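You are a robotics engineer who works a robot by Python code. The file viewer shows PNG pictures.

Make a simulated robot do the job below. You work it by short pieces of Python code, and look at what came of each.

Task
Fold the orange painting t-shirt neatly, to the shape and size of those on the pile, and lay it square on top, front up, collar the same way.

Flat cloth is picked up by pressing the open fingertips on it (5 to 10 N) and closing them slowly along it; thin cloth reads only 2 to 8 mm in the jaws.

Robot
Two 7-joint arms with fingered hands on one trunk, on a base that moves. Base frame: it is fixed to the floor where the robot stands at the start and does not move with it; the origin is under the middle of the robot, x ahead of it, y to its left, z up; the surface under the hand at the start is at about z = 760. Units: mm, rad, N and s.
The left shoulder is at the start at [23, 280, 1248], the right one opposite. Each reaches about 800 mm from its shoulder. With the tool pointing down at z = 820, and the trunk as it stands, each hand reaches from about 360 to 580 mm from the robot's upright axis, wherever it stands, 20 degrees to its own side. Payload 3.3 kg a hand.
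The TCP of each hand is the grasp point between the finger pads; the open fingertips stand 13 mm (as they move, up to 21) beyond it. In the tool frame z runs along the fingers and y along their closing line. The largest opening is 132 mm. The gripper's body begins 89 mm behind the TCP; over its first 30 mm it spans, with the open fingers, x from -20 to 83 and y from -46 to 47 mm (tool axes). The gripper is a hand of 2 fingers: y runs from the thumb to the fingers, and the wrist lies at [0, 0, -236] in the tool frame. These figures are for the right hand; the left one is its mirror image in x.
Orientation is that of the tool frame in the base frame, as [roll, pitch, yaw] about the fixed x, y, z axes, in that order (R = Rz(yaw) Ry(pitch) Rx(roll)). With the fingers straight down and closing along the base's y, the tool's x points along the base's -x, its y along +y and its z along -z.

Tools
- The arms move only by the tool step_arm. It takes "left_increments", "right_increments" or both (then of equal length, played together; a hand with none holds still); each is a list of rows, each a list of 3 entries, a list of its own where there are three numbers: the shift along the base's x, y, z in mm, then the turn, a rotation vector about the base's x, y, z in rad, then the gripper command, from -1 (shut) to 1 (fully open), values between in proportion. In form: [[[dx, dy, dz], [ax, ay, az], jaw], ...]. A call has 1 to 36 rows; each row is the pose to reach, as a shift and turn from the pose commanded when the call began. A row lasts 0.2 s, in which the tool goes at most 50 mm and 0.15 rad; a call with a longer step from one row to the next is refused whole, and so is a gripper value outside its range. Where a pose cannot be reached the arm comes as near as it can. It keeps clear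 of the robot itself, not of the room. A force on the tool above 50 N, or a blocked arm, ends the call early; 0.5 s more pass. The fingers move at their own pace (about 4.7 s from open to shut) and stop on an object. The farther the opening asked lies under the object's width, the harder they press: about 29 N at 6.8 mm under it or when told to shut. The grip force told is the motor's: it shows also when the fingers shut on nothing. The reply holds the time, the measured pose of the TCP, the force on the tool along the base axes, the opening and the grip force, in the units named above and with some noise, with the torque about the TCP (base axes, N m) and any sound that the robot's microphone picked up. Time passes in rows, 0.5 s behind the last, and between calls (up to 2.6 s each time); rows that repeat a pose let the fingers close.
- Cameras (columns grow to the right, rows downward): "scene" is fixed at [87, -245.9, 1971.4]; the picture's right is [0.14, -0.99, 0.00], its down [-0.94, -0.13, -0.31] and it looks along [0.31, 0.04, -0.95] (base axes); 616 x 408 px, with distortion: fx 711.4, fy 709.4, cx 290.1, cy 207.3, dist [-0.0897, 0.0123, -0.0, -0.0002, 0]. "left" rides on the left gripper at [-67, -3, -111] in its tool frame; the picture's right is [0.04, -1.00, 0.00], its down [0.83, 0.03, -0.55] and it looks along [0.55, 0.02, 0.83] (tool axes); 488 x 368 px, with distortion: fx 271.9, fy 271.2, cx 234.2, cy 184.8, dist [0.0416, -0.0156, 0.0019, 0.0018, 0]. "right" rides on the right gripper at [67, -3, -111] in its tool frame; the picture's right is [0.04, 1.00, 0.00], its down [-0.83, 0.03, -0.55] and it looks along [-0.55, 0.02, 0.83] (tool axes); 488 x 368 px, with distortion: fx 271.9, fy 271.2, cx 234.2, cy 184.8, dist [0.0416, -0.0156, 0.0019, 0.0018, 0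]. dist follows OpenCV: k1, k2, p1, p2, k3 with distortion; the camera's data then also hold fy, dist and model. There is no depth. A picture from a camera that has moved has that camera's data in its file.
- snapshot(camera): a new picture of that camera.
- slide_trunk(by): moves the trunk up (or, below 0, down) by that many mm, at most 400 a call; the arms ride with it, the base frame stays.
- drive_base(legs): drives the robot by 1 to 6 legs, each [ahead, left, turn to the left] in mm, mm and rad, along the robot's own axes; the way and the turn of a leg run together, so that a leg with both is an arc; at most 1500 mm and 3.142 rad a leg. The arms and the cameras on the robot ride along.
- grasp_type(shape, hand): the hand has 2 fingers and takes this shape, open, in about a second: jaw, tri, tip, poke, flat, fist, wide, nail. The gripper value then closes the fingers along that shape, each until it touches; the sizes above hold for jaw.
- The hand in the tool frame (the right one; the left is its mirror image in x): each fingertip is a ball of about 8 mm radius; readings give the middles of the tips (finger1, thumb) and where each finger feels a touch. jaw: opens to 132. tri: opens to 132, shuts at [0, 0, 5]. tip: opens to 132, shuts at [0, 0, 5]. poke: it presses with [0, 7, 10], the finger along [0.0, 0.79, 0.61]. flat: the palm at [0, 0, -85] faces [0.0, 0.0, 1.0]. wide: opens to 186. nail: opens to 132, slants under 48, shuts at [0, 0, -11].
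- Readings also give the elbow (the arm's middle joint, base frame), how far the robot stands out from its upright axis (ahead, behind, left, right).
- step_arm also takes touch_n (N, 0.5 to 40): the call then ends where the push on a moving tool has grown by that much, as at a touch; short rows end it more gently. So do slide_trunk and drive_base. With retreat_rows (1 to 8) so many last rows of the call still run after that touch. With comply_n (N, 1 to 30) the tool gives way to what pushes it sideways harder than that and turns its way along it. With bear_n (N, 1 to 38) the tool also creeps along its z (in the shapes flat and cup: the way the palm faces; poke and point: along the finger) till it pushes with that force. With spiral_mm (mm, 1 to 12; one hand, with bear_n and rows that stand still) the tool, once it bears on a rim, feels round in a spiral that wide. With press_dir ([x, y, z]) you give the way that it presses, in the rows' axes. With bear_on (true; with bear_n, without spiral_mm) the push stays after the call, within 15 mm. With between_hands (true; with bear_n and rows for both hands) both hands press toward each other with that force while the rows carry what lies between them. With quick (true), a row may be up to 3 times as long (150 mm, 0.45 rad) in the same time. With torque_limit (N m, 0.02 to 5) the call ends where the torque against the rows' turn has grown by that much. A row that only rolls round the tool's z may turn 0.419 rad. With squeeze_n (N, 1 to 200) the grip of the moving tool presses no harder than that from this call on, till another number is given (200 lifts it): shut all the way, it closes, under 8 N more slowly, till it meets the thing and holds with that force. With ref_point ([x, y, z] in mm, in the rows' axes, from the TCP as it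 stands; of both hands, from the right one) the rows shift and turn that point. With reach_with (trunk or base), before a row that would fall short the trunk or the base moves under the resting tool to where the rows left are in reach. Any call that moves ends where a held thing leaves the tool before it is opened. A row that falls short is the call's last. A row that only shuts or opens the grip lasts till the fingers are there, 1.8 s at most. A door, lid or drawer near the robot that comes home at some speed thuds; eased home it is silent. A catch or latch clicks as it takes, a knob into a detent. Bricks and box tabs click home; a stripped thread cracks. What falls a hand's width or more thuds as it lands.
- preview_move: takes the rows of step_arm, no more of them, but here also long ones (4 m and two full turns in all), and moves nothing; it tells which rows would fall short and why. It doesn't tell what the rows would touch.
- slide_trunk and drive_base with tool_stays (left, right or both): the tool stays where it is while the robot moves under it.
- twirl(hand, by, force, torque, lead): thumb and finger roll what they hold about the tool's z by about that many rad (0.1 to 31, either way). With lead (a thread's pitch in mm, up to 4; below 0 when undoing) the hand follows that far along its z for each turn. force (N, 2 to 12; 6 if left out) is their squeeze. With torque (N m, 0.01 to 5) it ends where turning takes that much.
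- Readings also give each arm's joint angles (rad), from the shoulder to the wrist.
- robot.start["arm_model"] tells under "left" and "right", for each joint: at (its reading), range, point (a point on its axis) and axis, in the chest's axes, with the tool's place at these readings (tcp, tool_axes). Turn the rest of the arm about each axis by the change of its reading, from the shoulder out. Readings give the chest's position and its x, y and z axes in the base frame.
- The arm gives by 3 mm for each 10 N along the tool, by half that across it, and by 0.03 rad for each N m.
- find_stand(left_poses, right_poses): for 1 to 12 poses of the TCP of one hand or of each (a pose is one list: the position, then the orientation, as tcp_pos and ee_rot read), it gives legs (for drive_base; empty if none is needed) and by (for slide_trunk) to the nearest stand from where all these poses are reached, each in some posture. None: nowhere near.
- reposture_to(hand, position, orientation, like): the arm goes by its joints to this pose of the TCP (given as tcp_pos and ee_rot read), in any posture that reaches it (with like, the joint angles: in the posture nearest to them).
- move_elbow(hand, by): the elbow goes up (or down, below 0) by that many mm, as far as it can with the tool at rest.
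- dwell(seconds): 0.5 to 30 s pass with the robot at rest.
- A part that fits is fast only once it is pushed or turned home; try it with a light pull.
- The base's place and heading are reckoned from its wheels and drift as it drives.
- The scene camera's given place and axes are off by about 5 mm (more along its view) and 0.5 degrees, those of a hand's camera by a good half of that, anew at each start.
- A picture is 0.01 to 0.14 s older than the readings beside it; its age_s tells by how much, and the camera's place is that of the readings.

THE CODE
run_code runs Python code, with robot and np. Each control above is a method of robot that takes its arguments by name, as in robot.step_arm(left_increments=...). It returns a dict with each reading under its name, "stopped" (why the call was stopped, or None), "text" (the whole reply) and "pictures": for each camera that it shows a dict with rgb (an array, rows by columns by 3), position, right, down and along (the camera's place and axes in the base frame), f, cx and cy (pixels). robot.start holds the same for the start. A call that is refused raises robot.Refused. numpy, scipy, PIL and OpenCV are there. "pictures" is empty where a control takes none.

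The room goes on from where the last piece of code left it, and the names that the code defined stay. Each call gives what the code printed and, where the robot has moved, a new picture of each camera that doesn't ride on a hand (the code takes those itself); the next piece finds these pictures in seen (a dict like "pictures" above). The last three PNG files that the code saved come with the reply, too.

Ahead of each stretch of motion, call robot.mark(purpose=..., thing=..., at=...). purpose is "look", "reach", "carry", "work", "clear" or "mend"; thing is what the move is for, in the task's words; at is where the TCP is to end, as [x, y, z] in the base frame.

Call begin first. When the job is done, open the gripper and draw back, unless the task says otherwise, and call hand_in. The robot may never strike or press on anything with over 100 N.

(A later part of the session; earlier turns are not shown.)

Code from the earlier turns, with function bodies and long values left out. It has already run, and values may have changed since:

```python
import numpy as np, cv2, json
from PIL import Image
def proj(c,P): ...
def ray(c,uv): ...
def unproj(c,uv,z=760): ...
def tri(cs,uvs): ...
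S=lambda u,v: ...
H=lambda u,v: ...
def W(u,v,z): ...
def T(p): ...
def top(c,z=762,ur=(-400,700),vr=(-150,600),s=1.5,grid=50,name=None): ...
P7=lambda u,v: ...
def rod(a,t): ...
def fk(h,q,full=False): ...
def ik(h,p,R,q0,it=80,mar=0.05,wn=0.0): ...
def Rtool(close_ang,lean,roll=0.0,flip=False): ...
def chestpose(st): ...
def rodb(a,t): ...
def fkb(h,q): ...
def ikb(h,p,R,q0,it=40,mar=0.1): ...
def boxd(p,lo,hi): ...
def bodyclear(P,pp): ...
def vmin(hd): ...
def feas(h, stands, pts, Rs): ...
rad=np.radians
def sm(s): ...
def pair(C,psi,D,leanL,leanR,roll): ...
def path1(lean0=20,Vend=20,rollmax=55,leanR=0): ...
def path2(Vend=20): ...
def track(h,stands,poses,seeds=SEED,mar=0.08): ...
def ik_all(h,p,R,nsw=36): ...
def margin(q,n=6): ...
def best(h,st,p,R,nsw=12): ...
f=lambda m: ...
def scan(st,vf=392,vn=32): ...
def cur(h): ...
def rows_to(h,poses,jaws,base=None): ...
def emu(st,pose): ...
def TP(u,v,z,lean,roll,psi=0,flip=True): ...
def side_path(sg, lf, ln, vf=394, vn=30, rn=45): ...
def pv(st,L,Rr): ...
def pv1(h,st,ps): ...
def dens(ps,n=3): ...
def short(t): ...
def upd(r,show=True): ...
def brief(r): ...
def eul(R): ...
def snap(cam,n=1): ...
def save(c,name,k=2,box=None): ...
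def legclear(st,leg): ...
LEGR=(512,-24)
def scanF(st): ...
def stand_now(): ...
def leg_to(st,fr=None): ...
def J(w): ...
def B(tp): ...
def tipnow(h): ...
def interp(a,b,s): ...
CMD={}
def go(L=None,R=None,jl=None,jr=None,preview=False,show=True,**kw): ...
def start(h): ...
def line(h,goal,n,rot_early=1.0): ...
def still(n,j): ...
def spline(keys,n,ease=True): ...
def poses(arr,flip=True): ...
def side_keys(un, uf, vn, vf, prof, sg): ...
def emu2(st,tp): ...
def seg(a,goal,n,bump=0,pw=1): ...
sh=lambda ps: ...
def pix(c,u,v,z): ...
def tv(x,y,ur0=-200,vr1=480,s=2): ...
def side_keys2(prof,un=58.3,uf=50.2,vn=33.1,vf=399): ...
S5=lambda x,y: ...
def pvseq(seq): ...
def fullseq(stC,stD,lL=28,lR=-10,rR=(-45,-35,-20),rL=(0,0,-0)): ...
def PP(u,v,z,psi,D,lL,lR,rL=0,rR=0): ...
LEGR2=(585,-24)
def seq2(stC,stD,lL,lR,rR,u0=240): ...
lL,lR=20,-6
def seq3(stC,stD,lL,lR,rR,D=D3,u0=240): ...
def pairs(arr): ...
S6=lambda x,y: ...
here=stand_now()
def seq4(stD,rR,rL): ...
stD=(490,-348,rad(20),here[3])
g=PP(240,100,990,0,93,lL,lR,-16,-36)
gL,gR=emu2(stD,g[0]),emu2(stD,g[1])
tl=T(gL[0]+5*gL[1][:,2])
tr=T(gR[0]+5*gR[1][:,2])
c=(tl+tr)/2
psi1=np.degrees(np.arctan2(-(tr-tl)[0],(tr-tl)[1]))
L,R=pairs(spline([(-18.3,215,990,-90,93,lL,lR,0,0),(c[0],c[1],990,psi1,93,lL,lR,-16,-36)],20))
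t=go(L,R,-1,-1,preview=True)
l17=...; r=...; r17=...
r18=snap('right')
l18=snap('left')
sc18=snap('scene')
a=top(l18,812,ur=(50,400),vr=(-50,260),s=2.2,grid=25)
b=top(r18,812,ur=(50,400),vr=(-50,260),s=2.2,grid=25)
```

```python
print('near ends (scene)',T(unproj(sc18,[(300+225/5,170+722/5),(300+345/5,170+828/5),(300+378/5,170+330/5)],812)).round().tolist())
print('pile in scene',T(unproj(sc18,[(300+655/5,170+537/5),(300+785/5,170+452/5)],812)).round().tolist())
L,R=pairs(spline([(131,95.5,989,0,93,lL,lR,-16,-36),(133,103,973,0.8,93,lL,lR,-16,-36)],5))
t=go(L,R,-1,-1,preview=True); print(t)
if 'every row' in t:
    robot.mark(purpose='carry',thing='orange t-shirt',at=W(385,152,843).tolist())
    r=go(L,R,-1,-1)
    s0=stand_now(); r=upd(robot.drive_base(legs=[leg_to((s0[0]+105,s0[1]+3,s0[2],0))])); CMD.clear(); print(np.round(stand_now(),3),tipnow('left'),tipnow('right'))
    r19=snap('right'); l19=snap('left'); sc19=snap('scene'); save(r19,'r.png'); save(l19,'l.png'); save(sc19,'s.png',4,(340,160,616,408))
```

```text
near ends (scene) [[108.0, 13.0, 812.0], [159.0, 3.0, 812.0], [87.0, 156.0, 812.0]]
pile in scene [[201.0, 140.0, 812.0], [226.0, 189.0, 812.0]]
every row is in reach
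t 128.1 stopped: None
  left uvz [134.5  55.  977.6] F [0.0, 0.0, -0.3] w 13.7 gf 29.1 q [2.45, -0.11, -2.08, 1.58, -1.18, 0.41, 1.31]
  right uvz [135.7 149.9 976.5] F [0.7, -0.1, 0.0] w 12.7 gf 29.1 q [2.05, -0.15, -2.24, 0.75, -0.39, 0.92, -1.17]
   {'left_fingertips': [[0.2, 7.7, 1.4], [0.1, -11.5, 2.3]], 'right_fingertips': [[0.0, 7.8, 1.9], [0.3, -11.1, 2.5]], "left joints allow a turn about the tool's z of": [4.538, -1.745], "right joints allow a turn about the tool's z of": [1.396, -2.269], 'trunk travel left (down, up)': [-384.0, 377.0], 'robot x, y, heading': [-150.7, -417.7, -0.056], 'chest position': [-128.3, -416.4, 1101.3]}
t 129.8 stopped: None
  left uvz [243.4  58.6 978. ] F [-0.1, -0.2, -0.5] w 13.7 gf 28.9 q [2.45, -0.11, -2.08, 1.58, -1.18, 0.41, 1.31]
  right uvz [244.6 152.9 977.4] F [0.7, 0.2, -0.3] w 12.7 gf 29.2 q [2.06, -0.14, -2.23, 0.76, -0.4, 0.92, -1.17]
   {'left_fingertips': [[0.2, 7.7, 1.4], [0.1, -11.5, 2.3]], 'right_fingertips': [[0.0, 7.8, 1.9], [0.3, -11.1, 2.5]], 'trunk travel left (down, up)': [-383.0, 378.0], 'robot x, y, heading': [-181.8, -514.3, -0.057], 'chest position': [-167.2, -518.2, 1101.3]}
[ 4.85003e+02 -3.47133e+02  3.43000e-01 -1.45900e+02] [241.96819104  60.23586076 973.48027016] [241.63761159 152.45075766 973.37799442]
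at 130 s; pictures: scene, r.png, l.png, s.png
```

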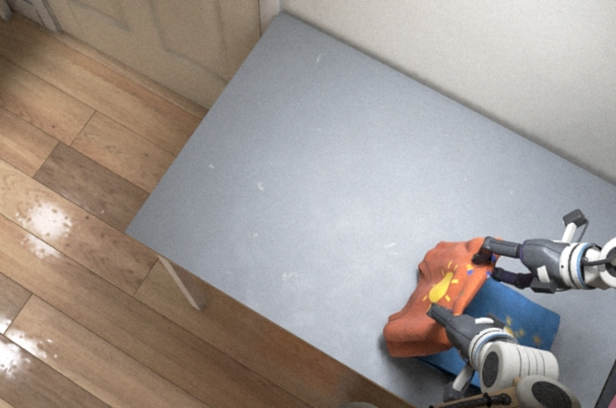

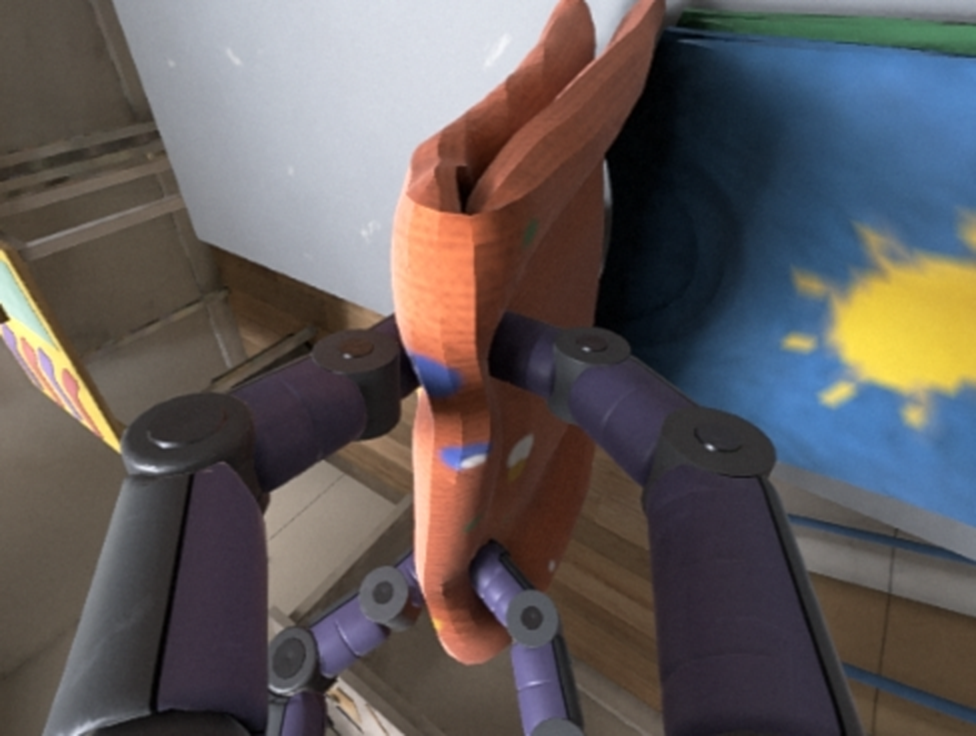

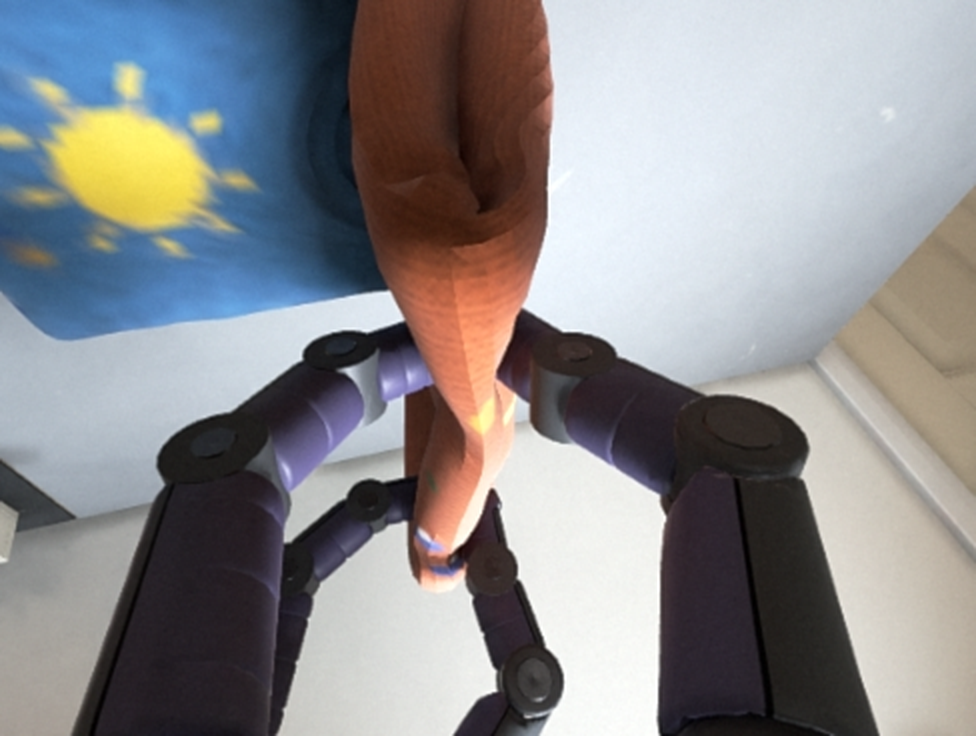

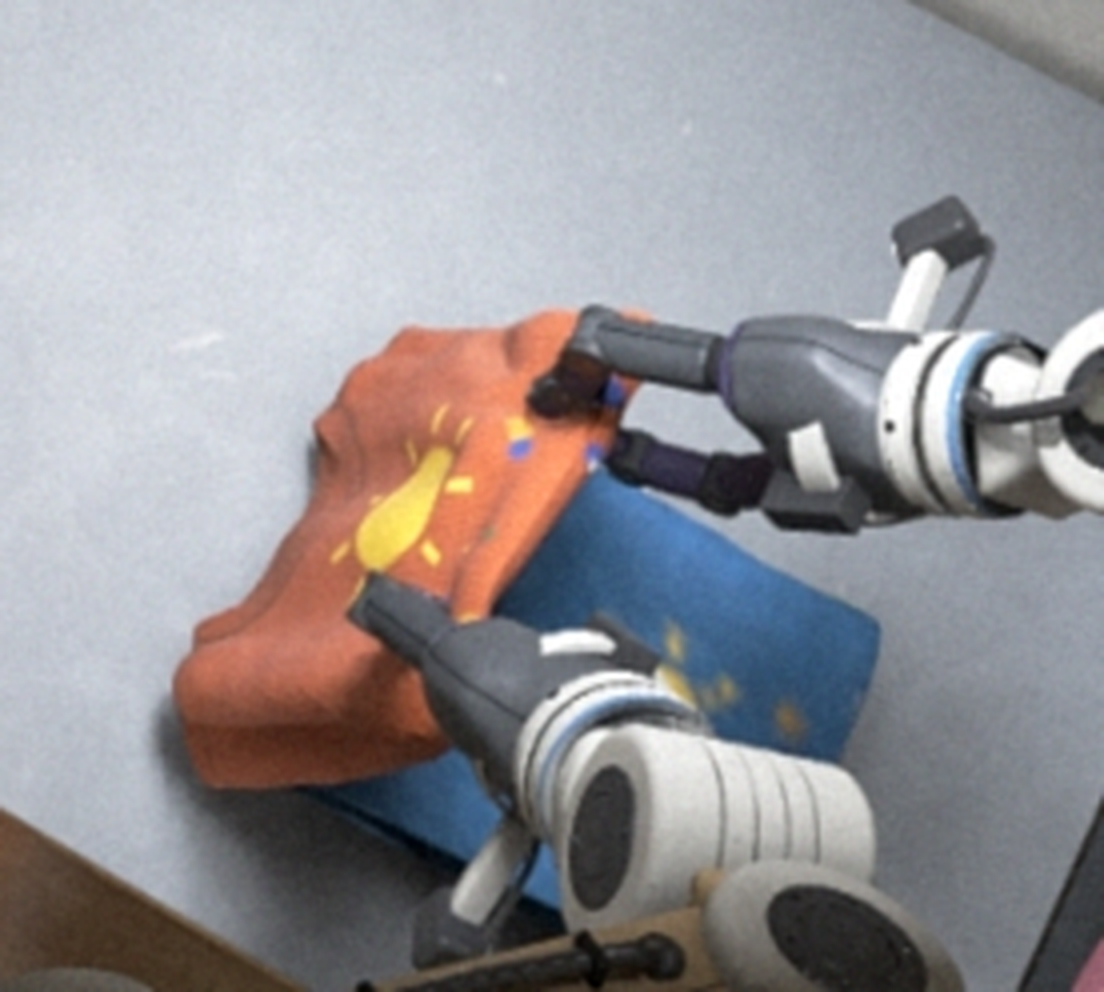

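```python
ZP=812
keys=[(242,106.3,ZP+163,0.4,93,lL,lR,-16,-36),(280,106.5,ZP+137,.8,93,lL,lR,-12,-31),(318,107,ZP+100,1,93,lL,lR,-7,-25),(350,107.5,ZP+64,1.2,93,lL,lR,-3,-19)]
L,R=pairs(spline(keys,15))
t=go(L,R,-1,-1,preview=True); print(t)
if 'every row' in t:
    robot.mark(purpose='carry',thing='orange t-shirt',at=W(385,154,843).tolist())
    r=go(L,R,-1,-1); print(tipnow('left'),tipnow('right'))
    r20=snap('right'); l20=snap('left'); sc20=snap('scene',2); save(r20,'r.png'); save(l20,'l.png'); top(sc20,825,ur=(130,480),vr=(-40,260),s=3,grid=25,name='s.png')
```

```text
every row is in reach
t 137.1 stopped: None
  left uvz [350.3  59.1 880.9] F [0.0, 0.3, -0.1] w 13.3 gf 29.1 q [2.2, -0.21, -2.0, 1.59, -1.04, 0.19, 1.51]
  right uvz [349.3 154.5 881.2] F [0.5, 0.0, 0.4] w 12.1 gf 28.7 q [2.04, -0.05, -2.32, 1.01, -0.64, 0.84, -1.38]
   {'left_fingertips': [[0.2, 7.7, 1.4], [0.1, -11.5, 2.3]], 'right_fingertips': [[0.1, 9.7, 3.0], [0.3, -11.1, 2.5]], "left joints allow a turn about the tool's z of": [0.175, -1.571], "right joints allow a turn about the tool's z of": [3.316, -1.92], 'trunk travel left (down, up)': [-383.0, 378.0], 'robot x, y, heading': [-181.7, -513.9, -0.057], 'chest position': [-166.7, -517.7, 1100.7]}
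[350.01312344  60.79079121 876.21382555] [347.70347236 153.97902937 876.49420141]
at 138 s; pictures: scene, r.png, l.png, s.png
```

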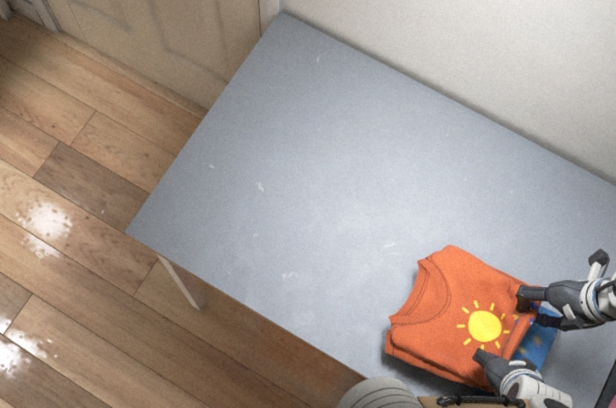

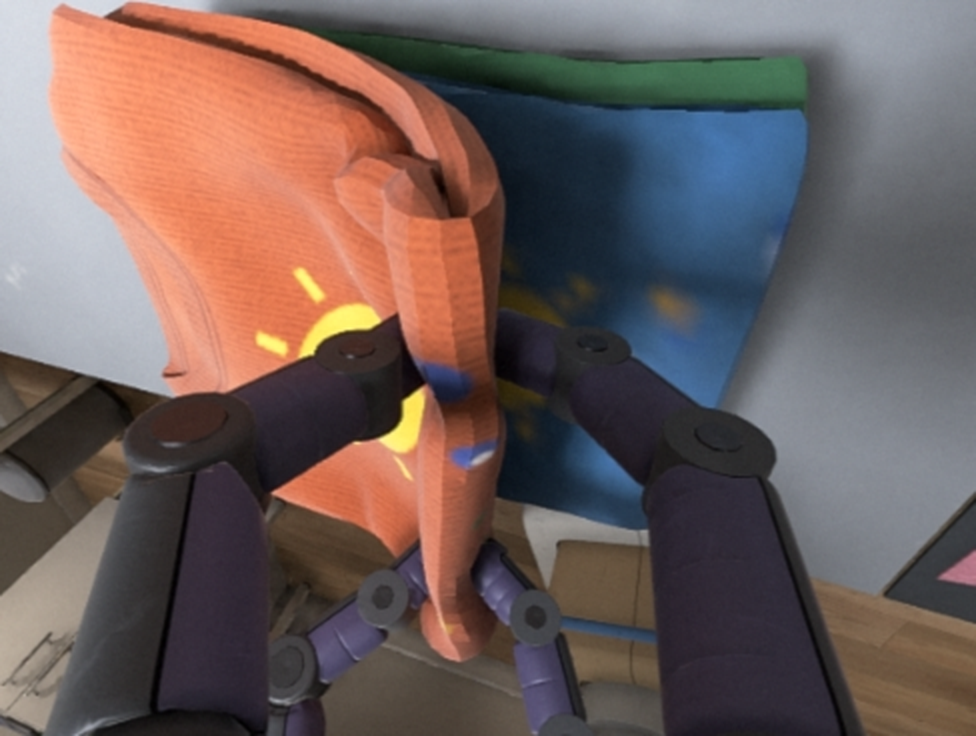

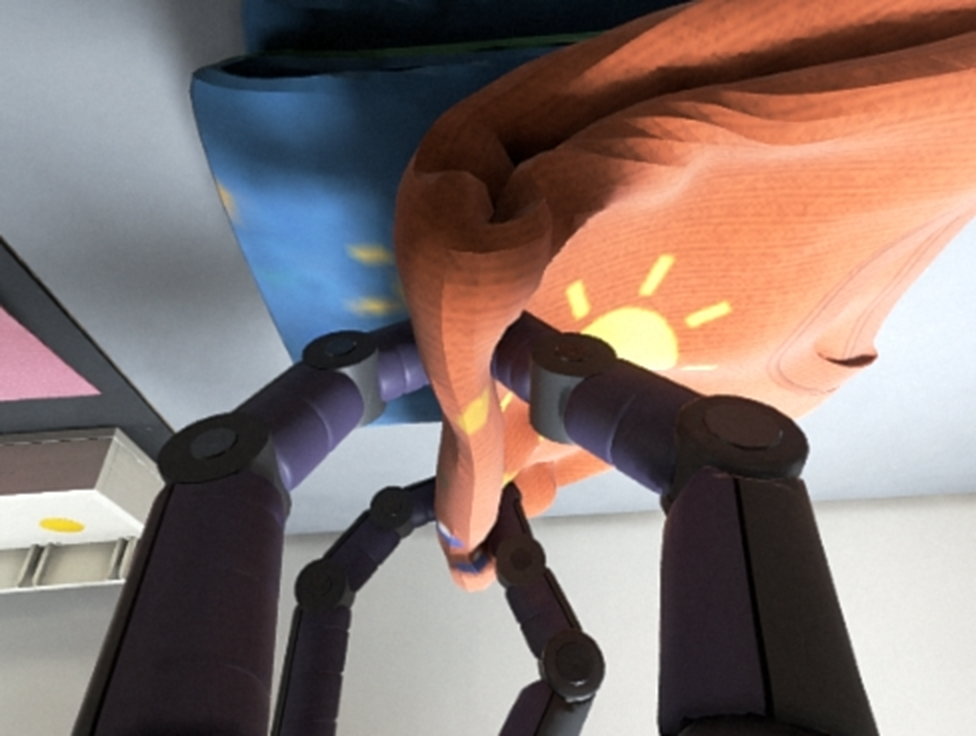

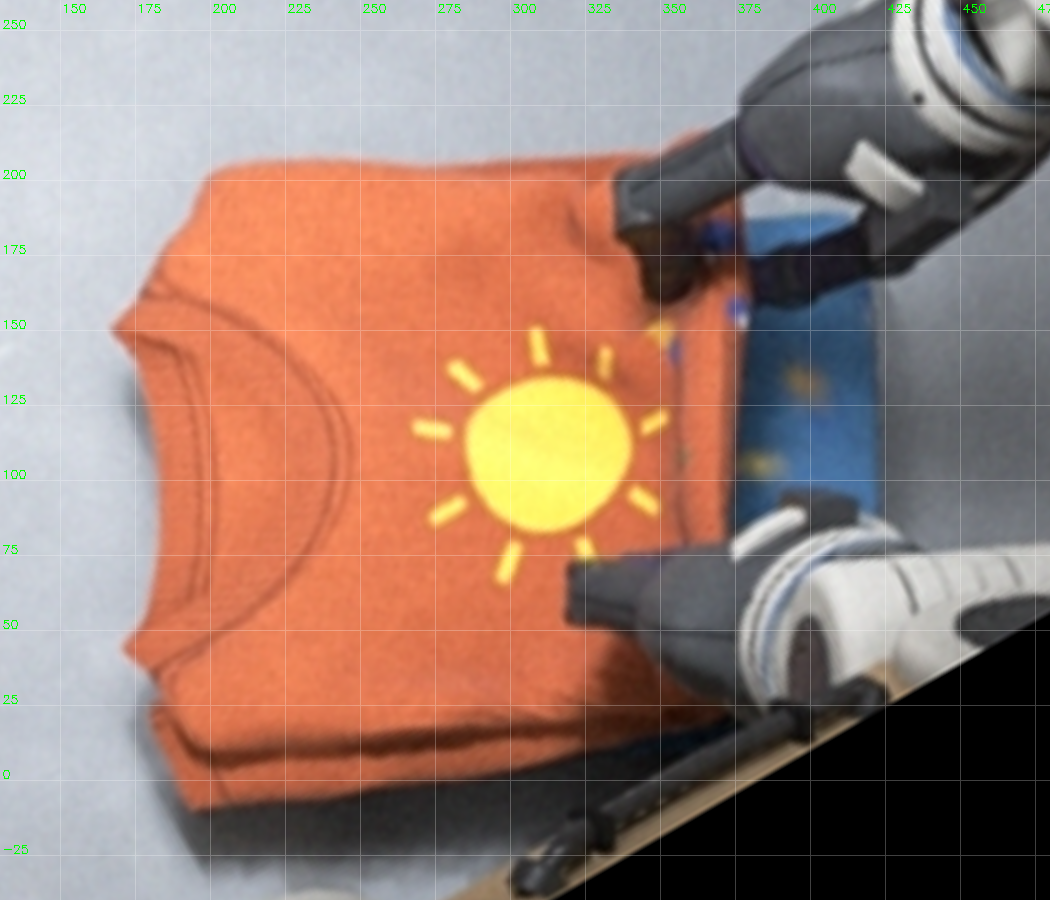

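```python
keys=[(350,107.5,ZP+64,1.2,93,lL,lR,-3,-19),(372,108,ZP+45,1.2,93,lL,lR,-1,-15),(387,108,ZP+29,1.2,93,lL,lR,0,-12)]
L,R=pairs(spline(keys,8))
t=go(L,R,-1,-1,preview=True); print(t)
if 'every row' in t:
    robot.mark(purpose='carry',thing='orange t-shirt',at=R[-1][0].tolist())
    r=go(L,R,-1,-1); print(tipnow('left'),tipnow('right'))
    r21=snap('right'); l21=snap('left'); sc21=snap('scene',2); save(r21,'r.png'); save(l21,'l.png'); top(sc21,828,ur=(130,480),vr=(-40,260),s=3,grid=25,name='s.png')
```

```text
every row is in reach
t 142.5 stopped: None
  left uvz [386.8  59.4 846.1] F [0.7, 0.9, 1.4] w 13.3 gf 28.3 q [2.05, -0.26, -1.93, 1.51, -1.09, 0.07, 1.48]
  right uvz [385.2 155.4 846.3] F [0.4, 0.8, 1.5] w 12.0 gf 29.3 q [2.0, -0.06, -2.34, 1.01, -0.76, 0.82, -1.48]
   {'left_fingertips': [[0.4, 8.0, 2.7], [0.1, -11.5, 2.3]], 'right_fingertips': [[0.1, 9.7, 3.0], [-0.3, -9.6, 2.1]], "left joints allow a turn about the tool's z of": [0.0, -1.745], "right joints allow a turn about the tool's z of": [3.316, -1.745], 'trunk travel left (down, up)': [-383.0, 378.0], 'robot x, y, heading': [-181.7, -513.9, -0.057], 'chest position': [-166.9, -517.6, 1100.7]}
[386.7120187   61.11635158 841.41010529] [384.13576005 154.9167267  841.4364242 ]
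at 143 s; pictures: scene, r.png, l.png, s.png
```

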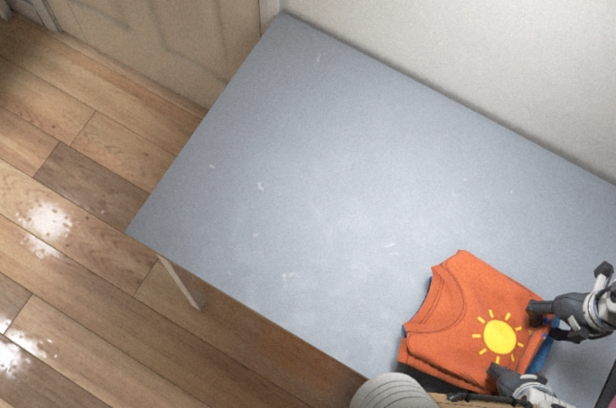

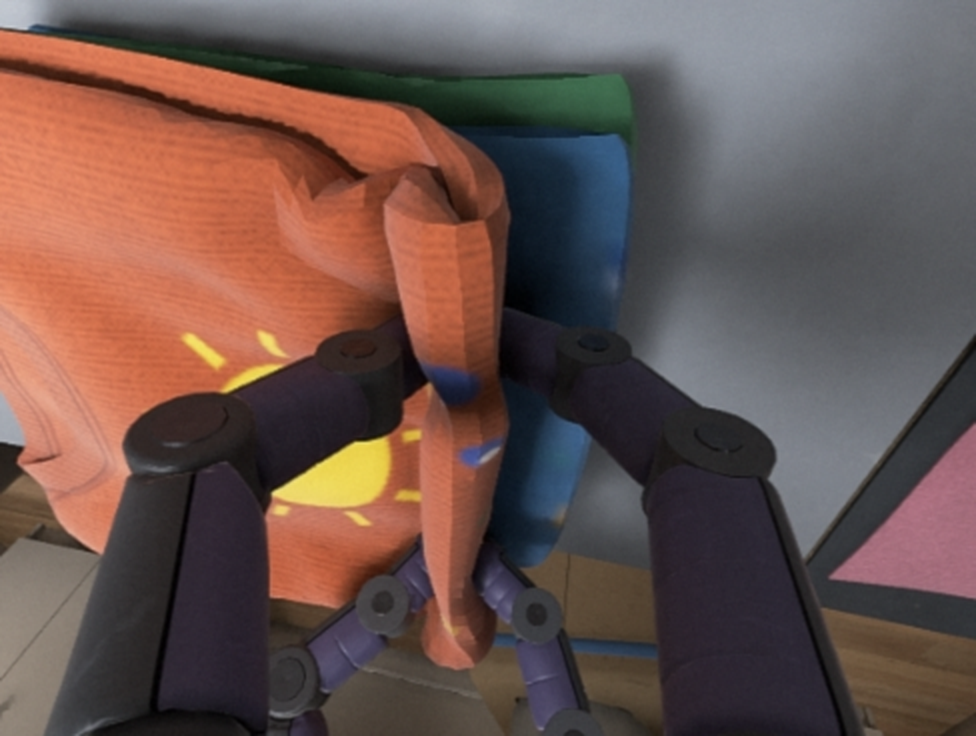

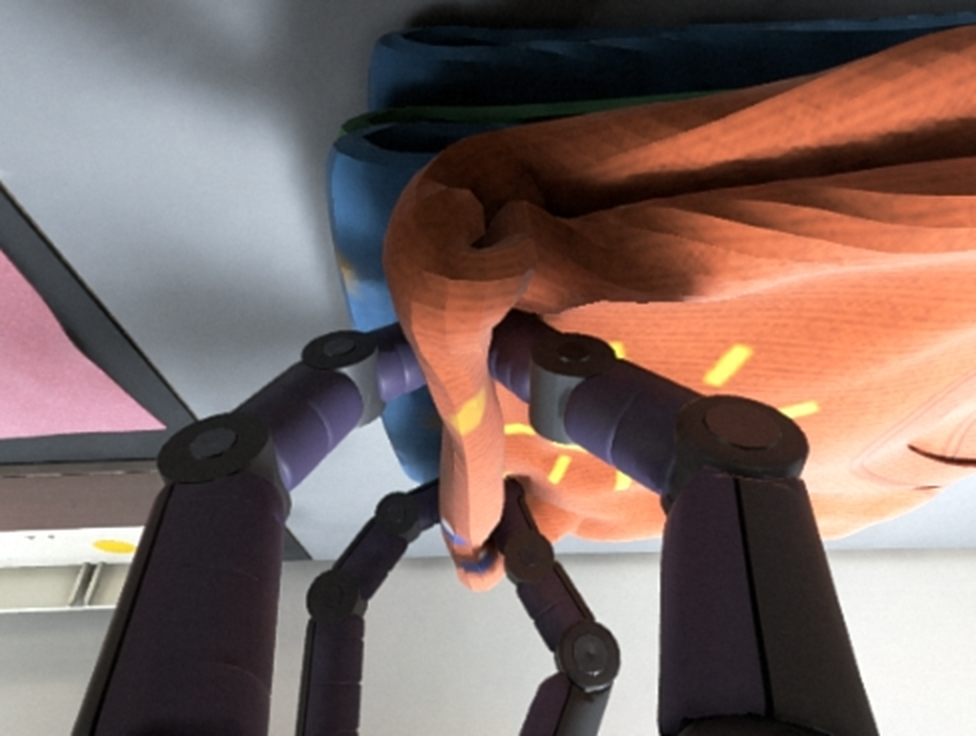

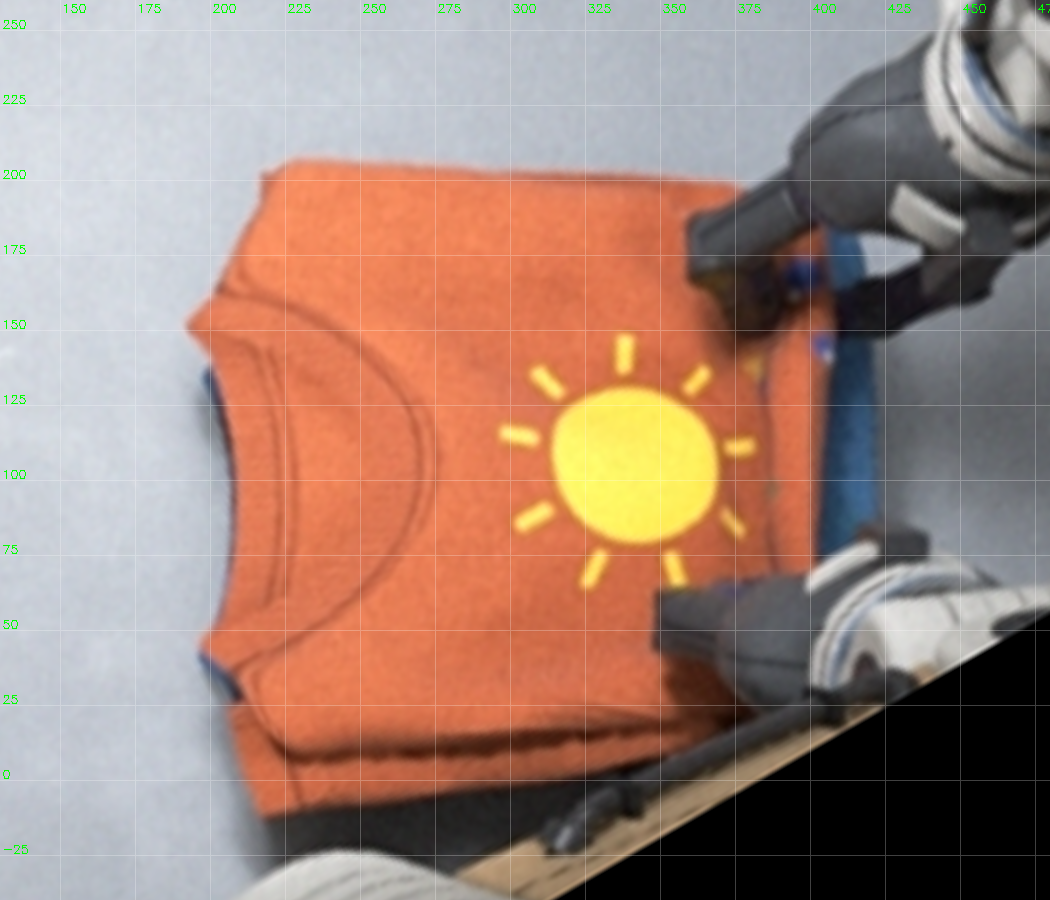

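```python
rel=[(391,844,0,-12,0),(394,846,1,-13,0),(396,848,1,-14,19),(400,851,2,-15,27),(405,854,3,-16,34),(411,857,5,-16,40),(417,861,7,-16,44),(421,869,8,-15,48),(422,882,8,-13,52),(420,900,8,-10,56),(415,915,8,-8,60)]
L,R=pairs([(u,108,z,1.2,93,lL,lR,a,b) for u,z,a,b,w in rel]); js=[J(x[4]) for x in rel]
t=go(L,R,js,js,preview=True); print(t)
if 'every row' in t:
    robot.mark(purpose='clear',thing='orange t-shirt',at=R[-1][0].tolist())
    r=go(L,R,js,js); print(tipnow('left'),tipnow('right'))
    r22=snap('right'); l22=snap('left'); sc22=snap('scene',2); save(r22,'r.png'); save(l22,'l.png'); top(sc22,832,ur=(130,480),vr=(-40,260),s=3,grid=25,name='s.png')
```

```text
every row is in reach
t 145.9 stopped: None
  left uvz [414.5  59.7 919.5] F [-0.4, 0.0, 0.0] w 59.0 gf 0.1 q [2.08, -0.16, -1.69, 1.49, -1.2, 0.13, 1.38]
  right uvz [413.6 155.  920.1] F [0.1, -0.6, 0.5] w 59.1 gf 0.1 q [2.18, -0.07, -2.4, 1.02, -0.85, 1.01, -1.53]
   {'left_fingertips': [[-0.2, 37.3, 5.4], [-1.0, -37.5, 5.7]], 'right_fingertips': [[0.4, 37.3, 6.0], [-0.3, -38.0, 5.3]], "left joints allow a turn about the tool's z of": [2.094, -1.745], "right joints allow a turn about the tool's z of": [5.061, -1.571], 'trunk travel left (down, up)': [-383.0, 378.0], 'robot x, y, heading': [-181.7, -513.9, -0.057], 'chest position': [-167.0, -517.5, 1101.7]}
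[415.19320523  61.42060526 914.84712849] [412.86710581 154.50944519 915.17782038]
at 146 s; pictures: scene, r.png, l.png, s.png
```

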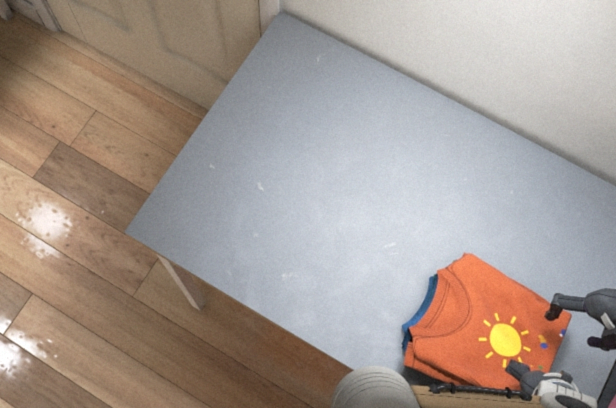

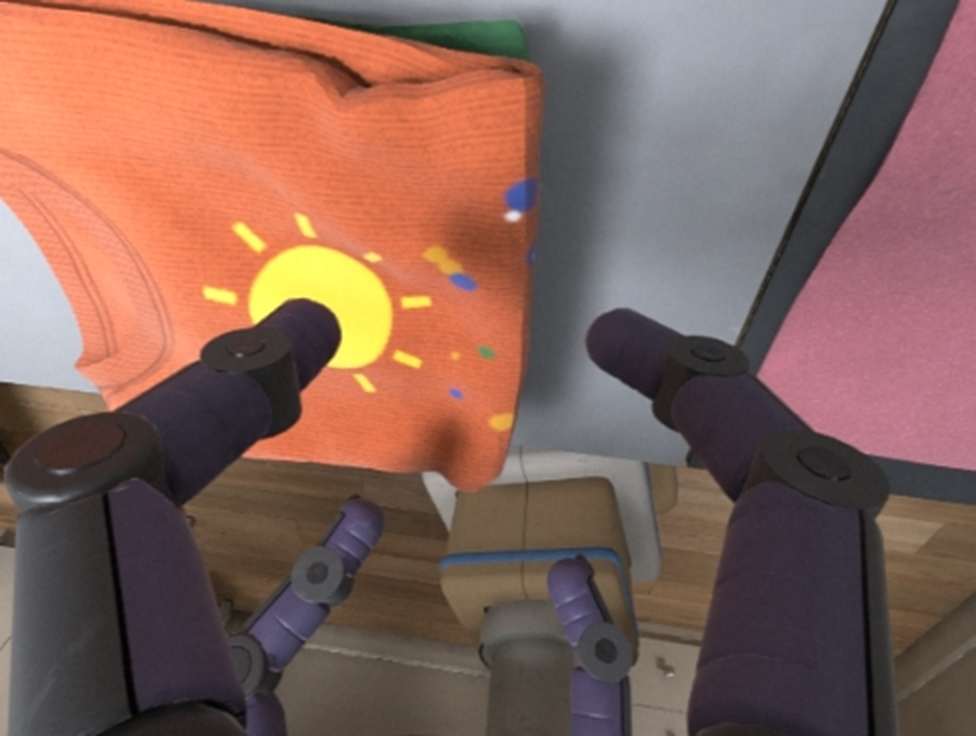

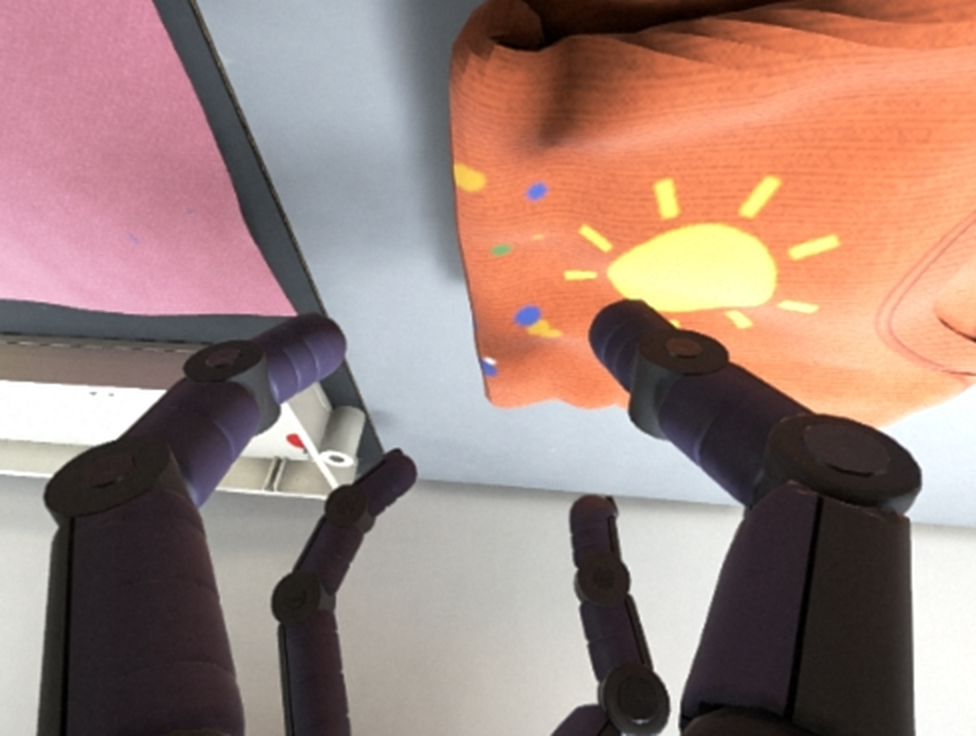

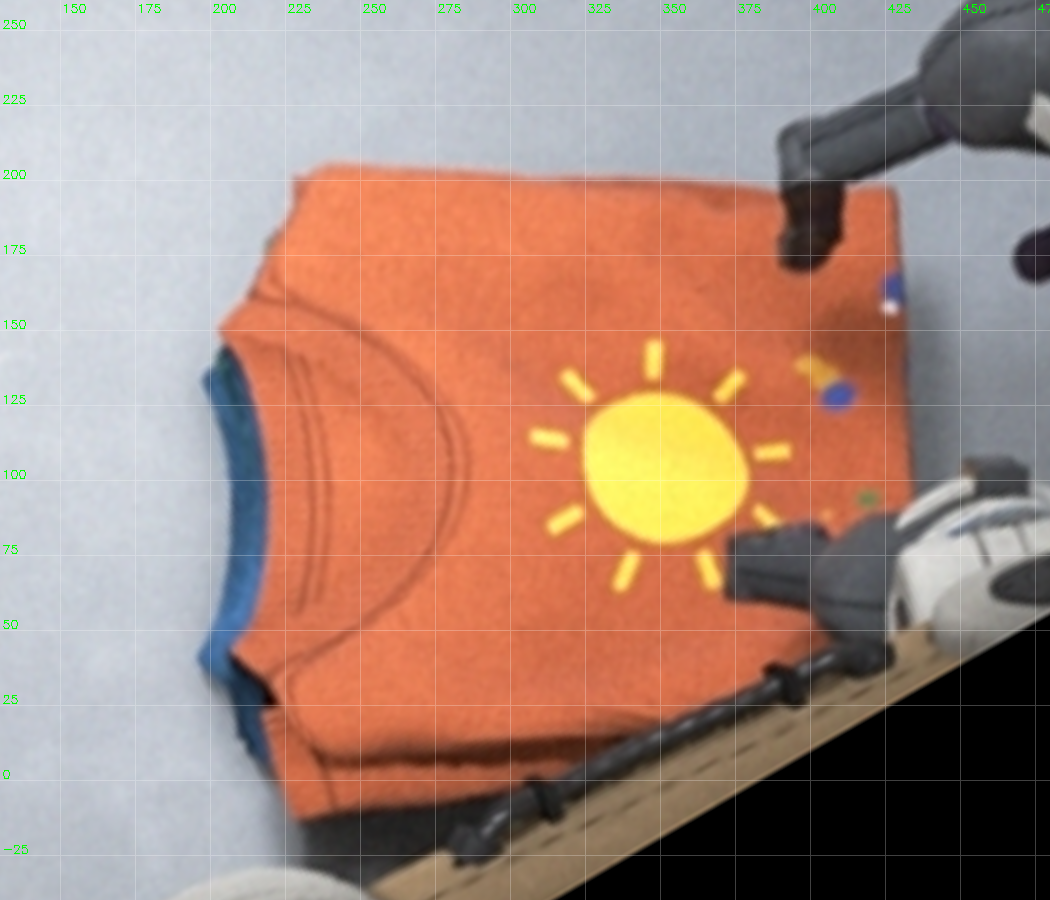

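```python
here=stand_now(); CMD.clear()
def seq5(st,lL_,lR_,rR_):
    mk=lambda vl,vr,z:(TP(268,vl,z,lL_,0,1,False),TP(262,vr,z,lR_,rR_,1,False))
    return [(st,mk(-35,240,890)),(st,mk(-35,240,820)),(st,mk(15,205,830)),(st,mk(-20,235,900))]
for uD,hD in((485,20),(420,20),(390,20),(360,20),(340,20),(390,28),(360,28),(330,28),(360,12)):
    v=-250
    while min(legclear((uD,v,rad(hD),0),l) for l in(LEGR,LEGR2))<22: v-=5
    print(uD,v,hD,*[pvseq(seq5((uD,v,rad(hD),here[3]),*x))+' ;' for x in((8,0,0),(12,-5,-20),(15,0,-35))])
```

```text
485 -350 20 right[1, 2, 3, 4|joint 3 at its end|146.0] ; right[1, 2, 3, 4|joint 3 at its end|124.0] ; right[1, 2, 3, 4|joint 3 at its end|30.0] ;
420 -350 20 right[1, 2, 3, 4|joint 3 at its end|99.0] ; right[1, 2, 3, 4|joint 3 at its end|69.0] ; everyok ;
390 -340 20 right[1, 2, 3, 4|joint 3 at its end|74.0] ; right[1, 2, 4|joint 3 at its end|28.0] ; everyok ;
360 -325 20 right[1, 2, 3, 4|joint 3 at its end|47.0] ; everyok ; everyok ;
340 -300 20 right[1, 2, 4|joint 3 at its end|16.0] ; everyok ; everyok ;
390 -330 28 left[3|the arm would meet|8.0] / right[1, 2, 3, 4|joint 3 at its end|50.0] ; everyok ; everyok ;
360 -290 28 left[2, 3, 4|the arm would meet|24.0] ; left[2, 3, 4|the arm would meet|23.0] ; left[2, 3, 4|the arm would meet|57.0] ;
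330 -250 28 left[1, 2, 3, 4|the arm would meet|72.0] ; left[1, 2, 3, 4|the arm would meet|70.0] ; left[1, 2, 3, 4|the arm would meet|71.0] ;
360 -325 12 right[1, 2, 3, 4|joint 3 at its end|84.0] ; right[1, 2, 3, 4|joint 3 at its end|44.0] ; everyok ;
at 146 s; pictures: scene
```

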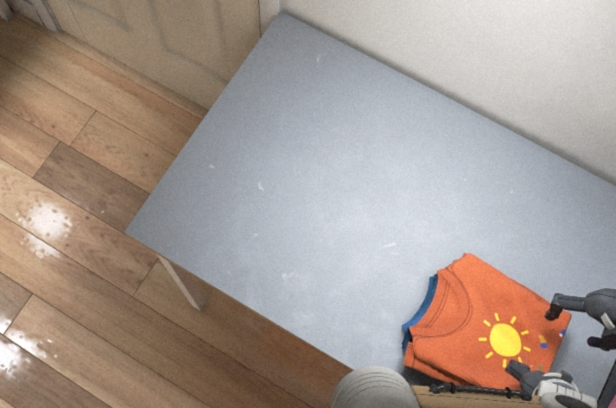

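```python
stE=(345,-305,rad(20),here[3]); lg=leg_to(stE); u,v,hd=here[:3]
print([round(min(legclear((u+(stE[0]-u)*s,v+(stE[1]-v)*s,hd,0),l) for l in(LEGR,LEGR2))) for s in np.linspace(0,1,8)])
robot.mark(purpose='reach',thing='orange t-shirt',at=W(262,232,828).tolist())
r=upd(robot.drive_base(legs=[lg])); CMD.clear(); print(np.round(stand_now(),3),tipnow('left'),tipnow('right'))
r23=snap('right'); l23=snap('left')
gL=B(TP(268,-30,880,12,0,1,False)); gR=B(TP(262,236,880,-5,-20,1,False))
L=line('left',gL,9); R=line('right',gR,9)
t=go(L,R,J(40),J(14),preview=True); print(t)
if 'every row' in t and not r['stopped']:
    r=go(L,R,J(40),J(14)); print(tipnow('left'),tipnow('right'))
    r24=snap('right'); l24=snap('left'); sc24=snap('scene',3); save(r24,'r.png'); save(l24,'l.png'); top(sc24,832,ur=(130,480),vr=(-40,260),s=3,grid=25,name='s.png')
```

```text
[24, 21, 11, 5, 2, 5, 11, 21]
t 147.6 stopped: None
  left uvz [272.  102.5 919.5] F [-0.2, 0.1, 0.1] w 59.4 gf 0.1 q [2.08, -0.16, -1.69, 1.49, -1.2, 0.13, 1.38]
  right uvz [270.5 197.7 919.3] F [0.2, -0.1, 0.5] w 59.1 gf 0.1 q [2.18, -0.07, -2.4, 1.02, -0.85, 1.01, -1.53]
   {'left_fingertips': [[-0.1, 37.9, 4.6], [-1.0, -37.5, 5.7]], 'right_fingertips': [[0.4, 37.3, 6.0], [-0.3, -38.0, 5.3]], 'trunk travel left (down, up)': [-384.0, 377.0], 'robot x, y, heading': [-88.4, -406.7, -0.048], 'chest position': [-72.8, -405.6, 1101.7]}
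[ 349.539 -302.964    0.352 -145.5  ] [272.68551937 104.25205352 914.84712849] [269.79399565 197.1895615  914.37642694]
every row is in reach
t 150.5 stopped: None
  left uvz [267.6 -30.9 884.8] F [-0.3, 0.0, -0.2] w 40.0 gf 0.0 q [2.17, -0.21, -1.67, 1.95, -1.23, 0.2, 1.86]
  right uvz [263.7 235.9 885.2] F [0.5, 0.2, 0.4] w 12.7 gf 0.1 q [2.04, 0.1, -2.3, 1.03, -0.71, 0.83, -1.56]
   {'left_fingertips': [[0.3, 27.5, 4.9], [-0.3, -28.5, 4.7]], 'right_fingertips': [[0.2, 15.2, 5.5], [-0.2, -15.4, 5.3]], "left joints allow a turn about the tool's z of": [1.047, -1.222], "right joints allow a turn about the tool's z of": [5.236, -1.745], 'trunk travel left (down, up)': [-384.0, 377.0], 'robot x, y, heading': [-88.8, -407.1, -0.048], 'chest position': [-73.9, -406.6, 1101.8]}
[267.60339068 -29.84272435 879.91299473] [261.99196881 235.44590049 880.51847365]
at 151 s; pictures: scene, r.png, l.png, s.png
```

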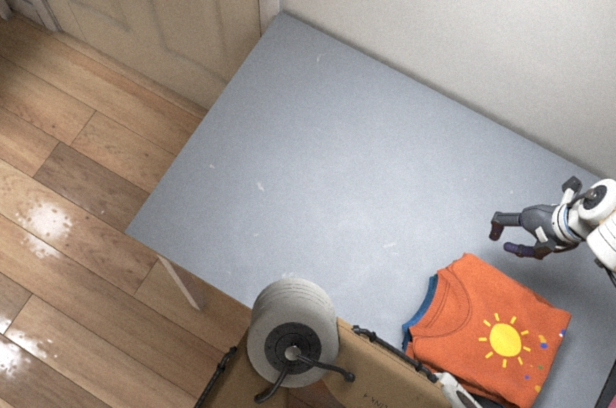

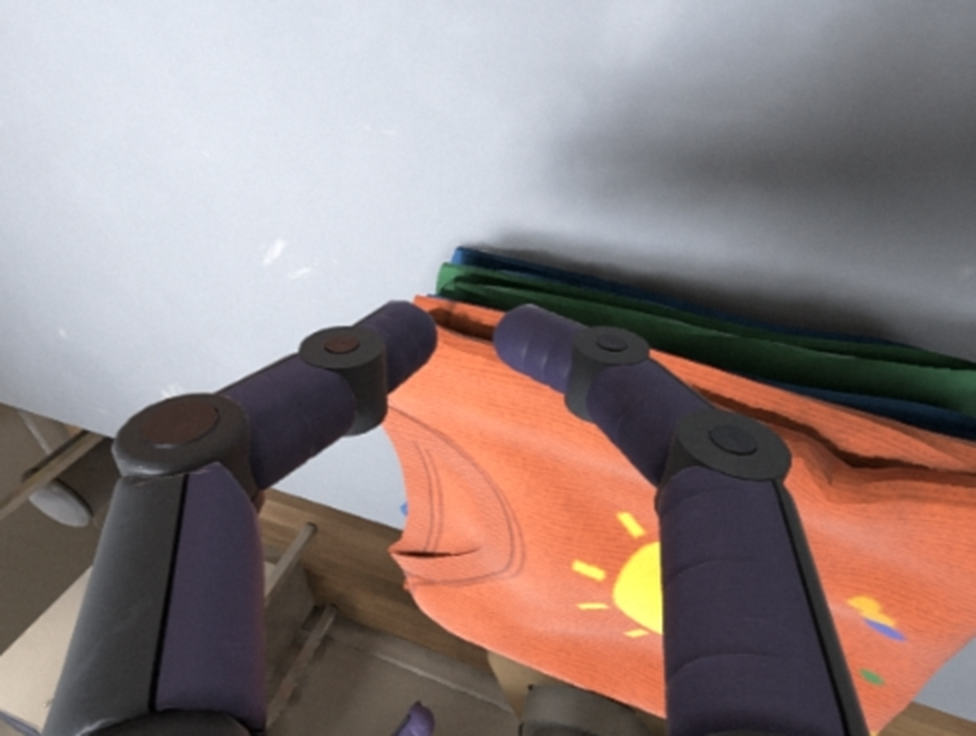

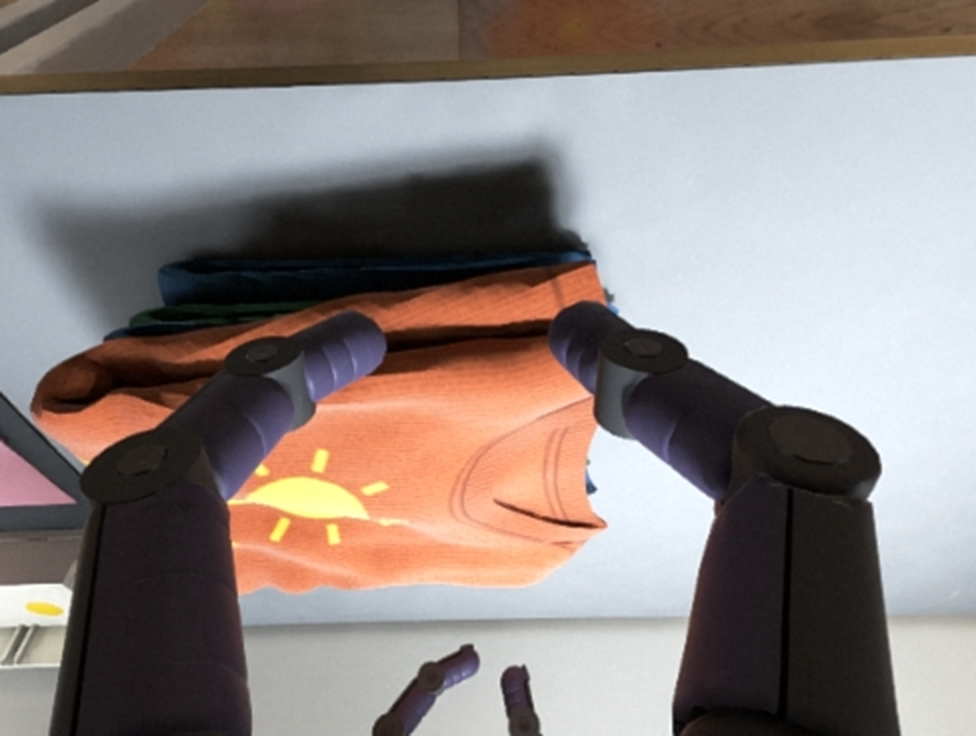

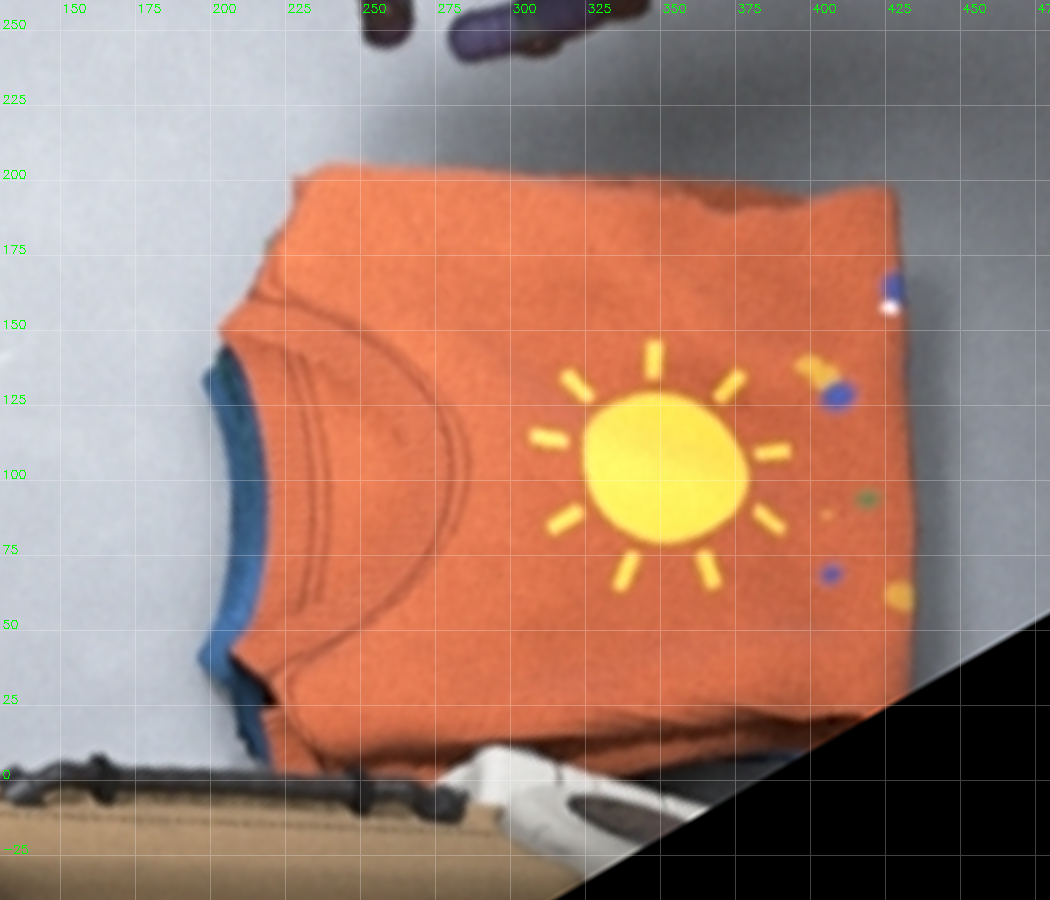

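```python
save(l23,'l23.png',2); save(r23,'r23.png',2)
a=cv2.resize(l24['rgb'][110:230,0:330],None,fx=4,fy=4,interpolation=cv2.INTER_CUBIC); b=cv2.resize(r24['rgb'][110:260,158:488],None,fx=4,fy=4,interpolation=cv2.INTER_CUBIC)
Image.fromarray(np.vstack([a,b])).point(lambda x:255*(x/255)**.7).save('e.png')
print(T(l24['position']),T(r24['position']),T(l23['position']),T(r23['position']))
for z in(0,300,500): print('leg',z,T(unproj(l24,[H(60,62),H(140,60),H(160,0),H(225,0)],z))[:,:2].round().tolist())
```

```text
[ 265.74902928 -119.50980478  978.7       ] [297.52021452 312.82762339 983.7       ] [256.54720677   1.98511883 999.3       ] [ 280.83729796  276.25331143 1021.7       ]
leg 0 [[919.0, 154.0], [792.0, 154.0], [725.0, 74.0], [628.0, 76.0]]
leg 300 [[719.0, 70.0], [630.0, 70.0], [584.0, 15.0], [517.0, 16.0]]
leg 500 [[585.0, 14.0], [523.0, 14.0], [490.0, -25.0], [443.0, -24.0]]
at 151 s; pictures: l23.png, r23.png, e.png
```

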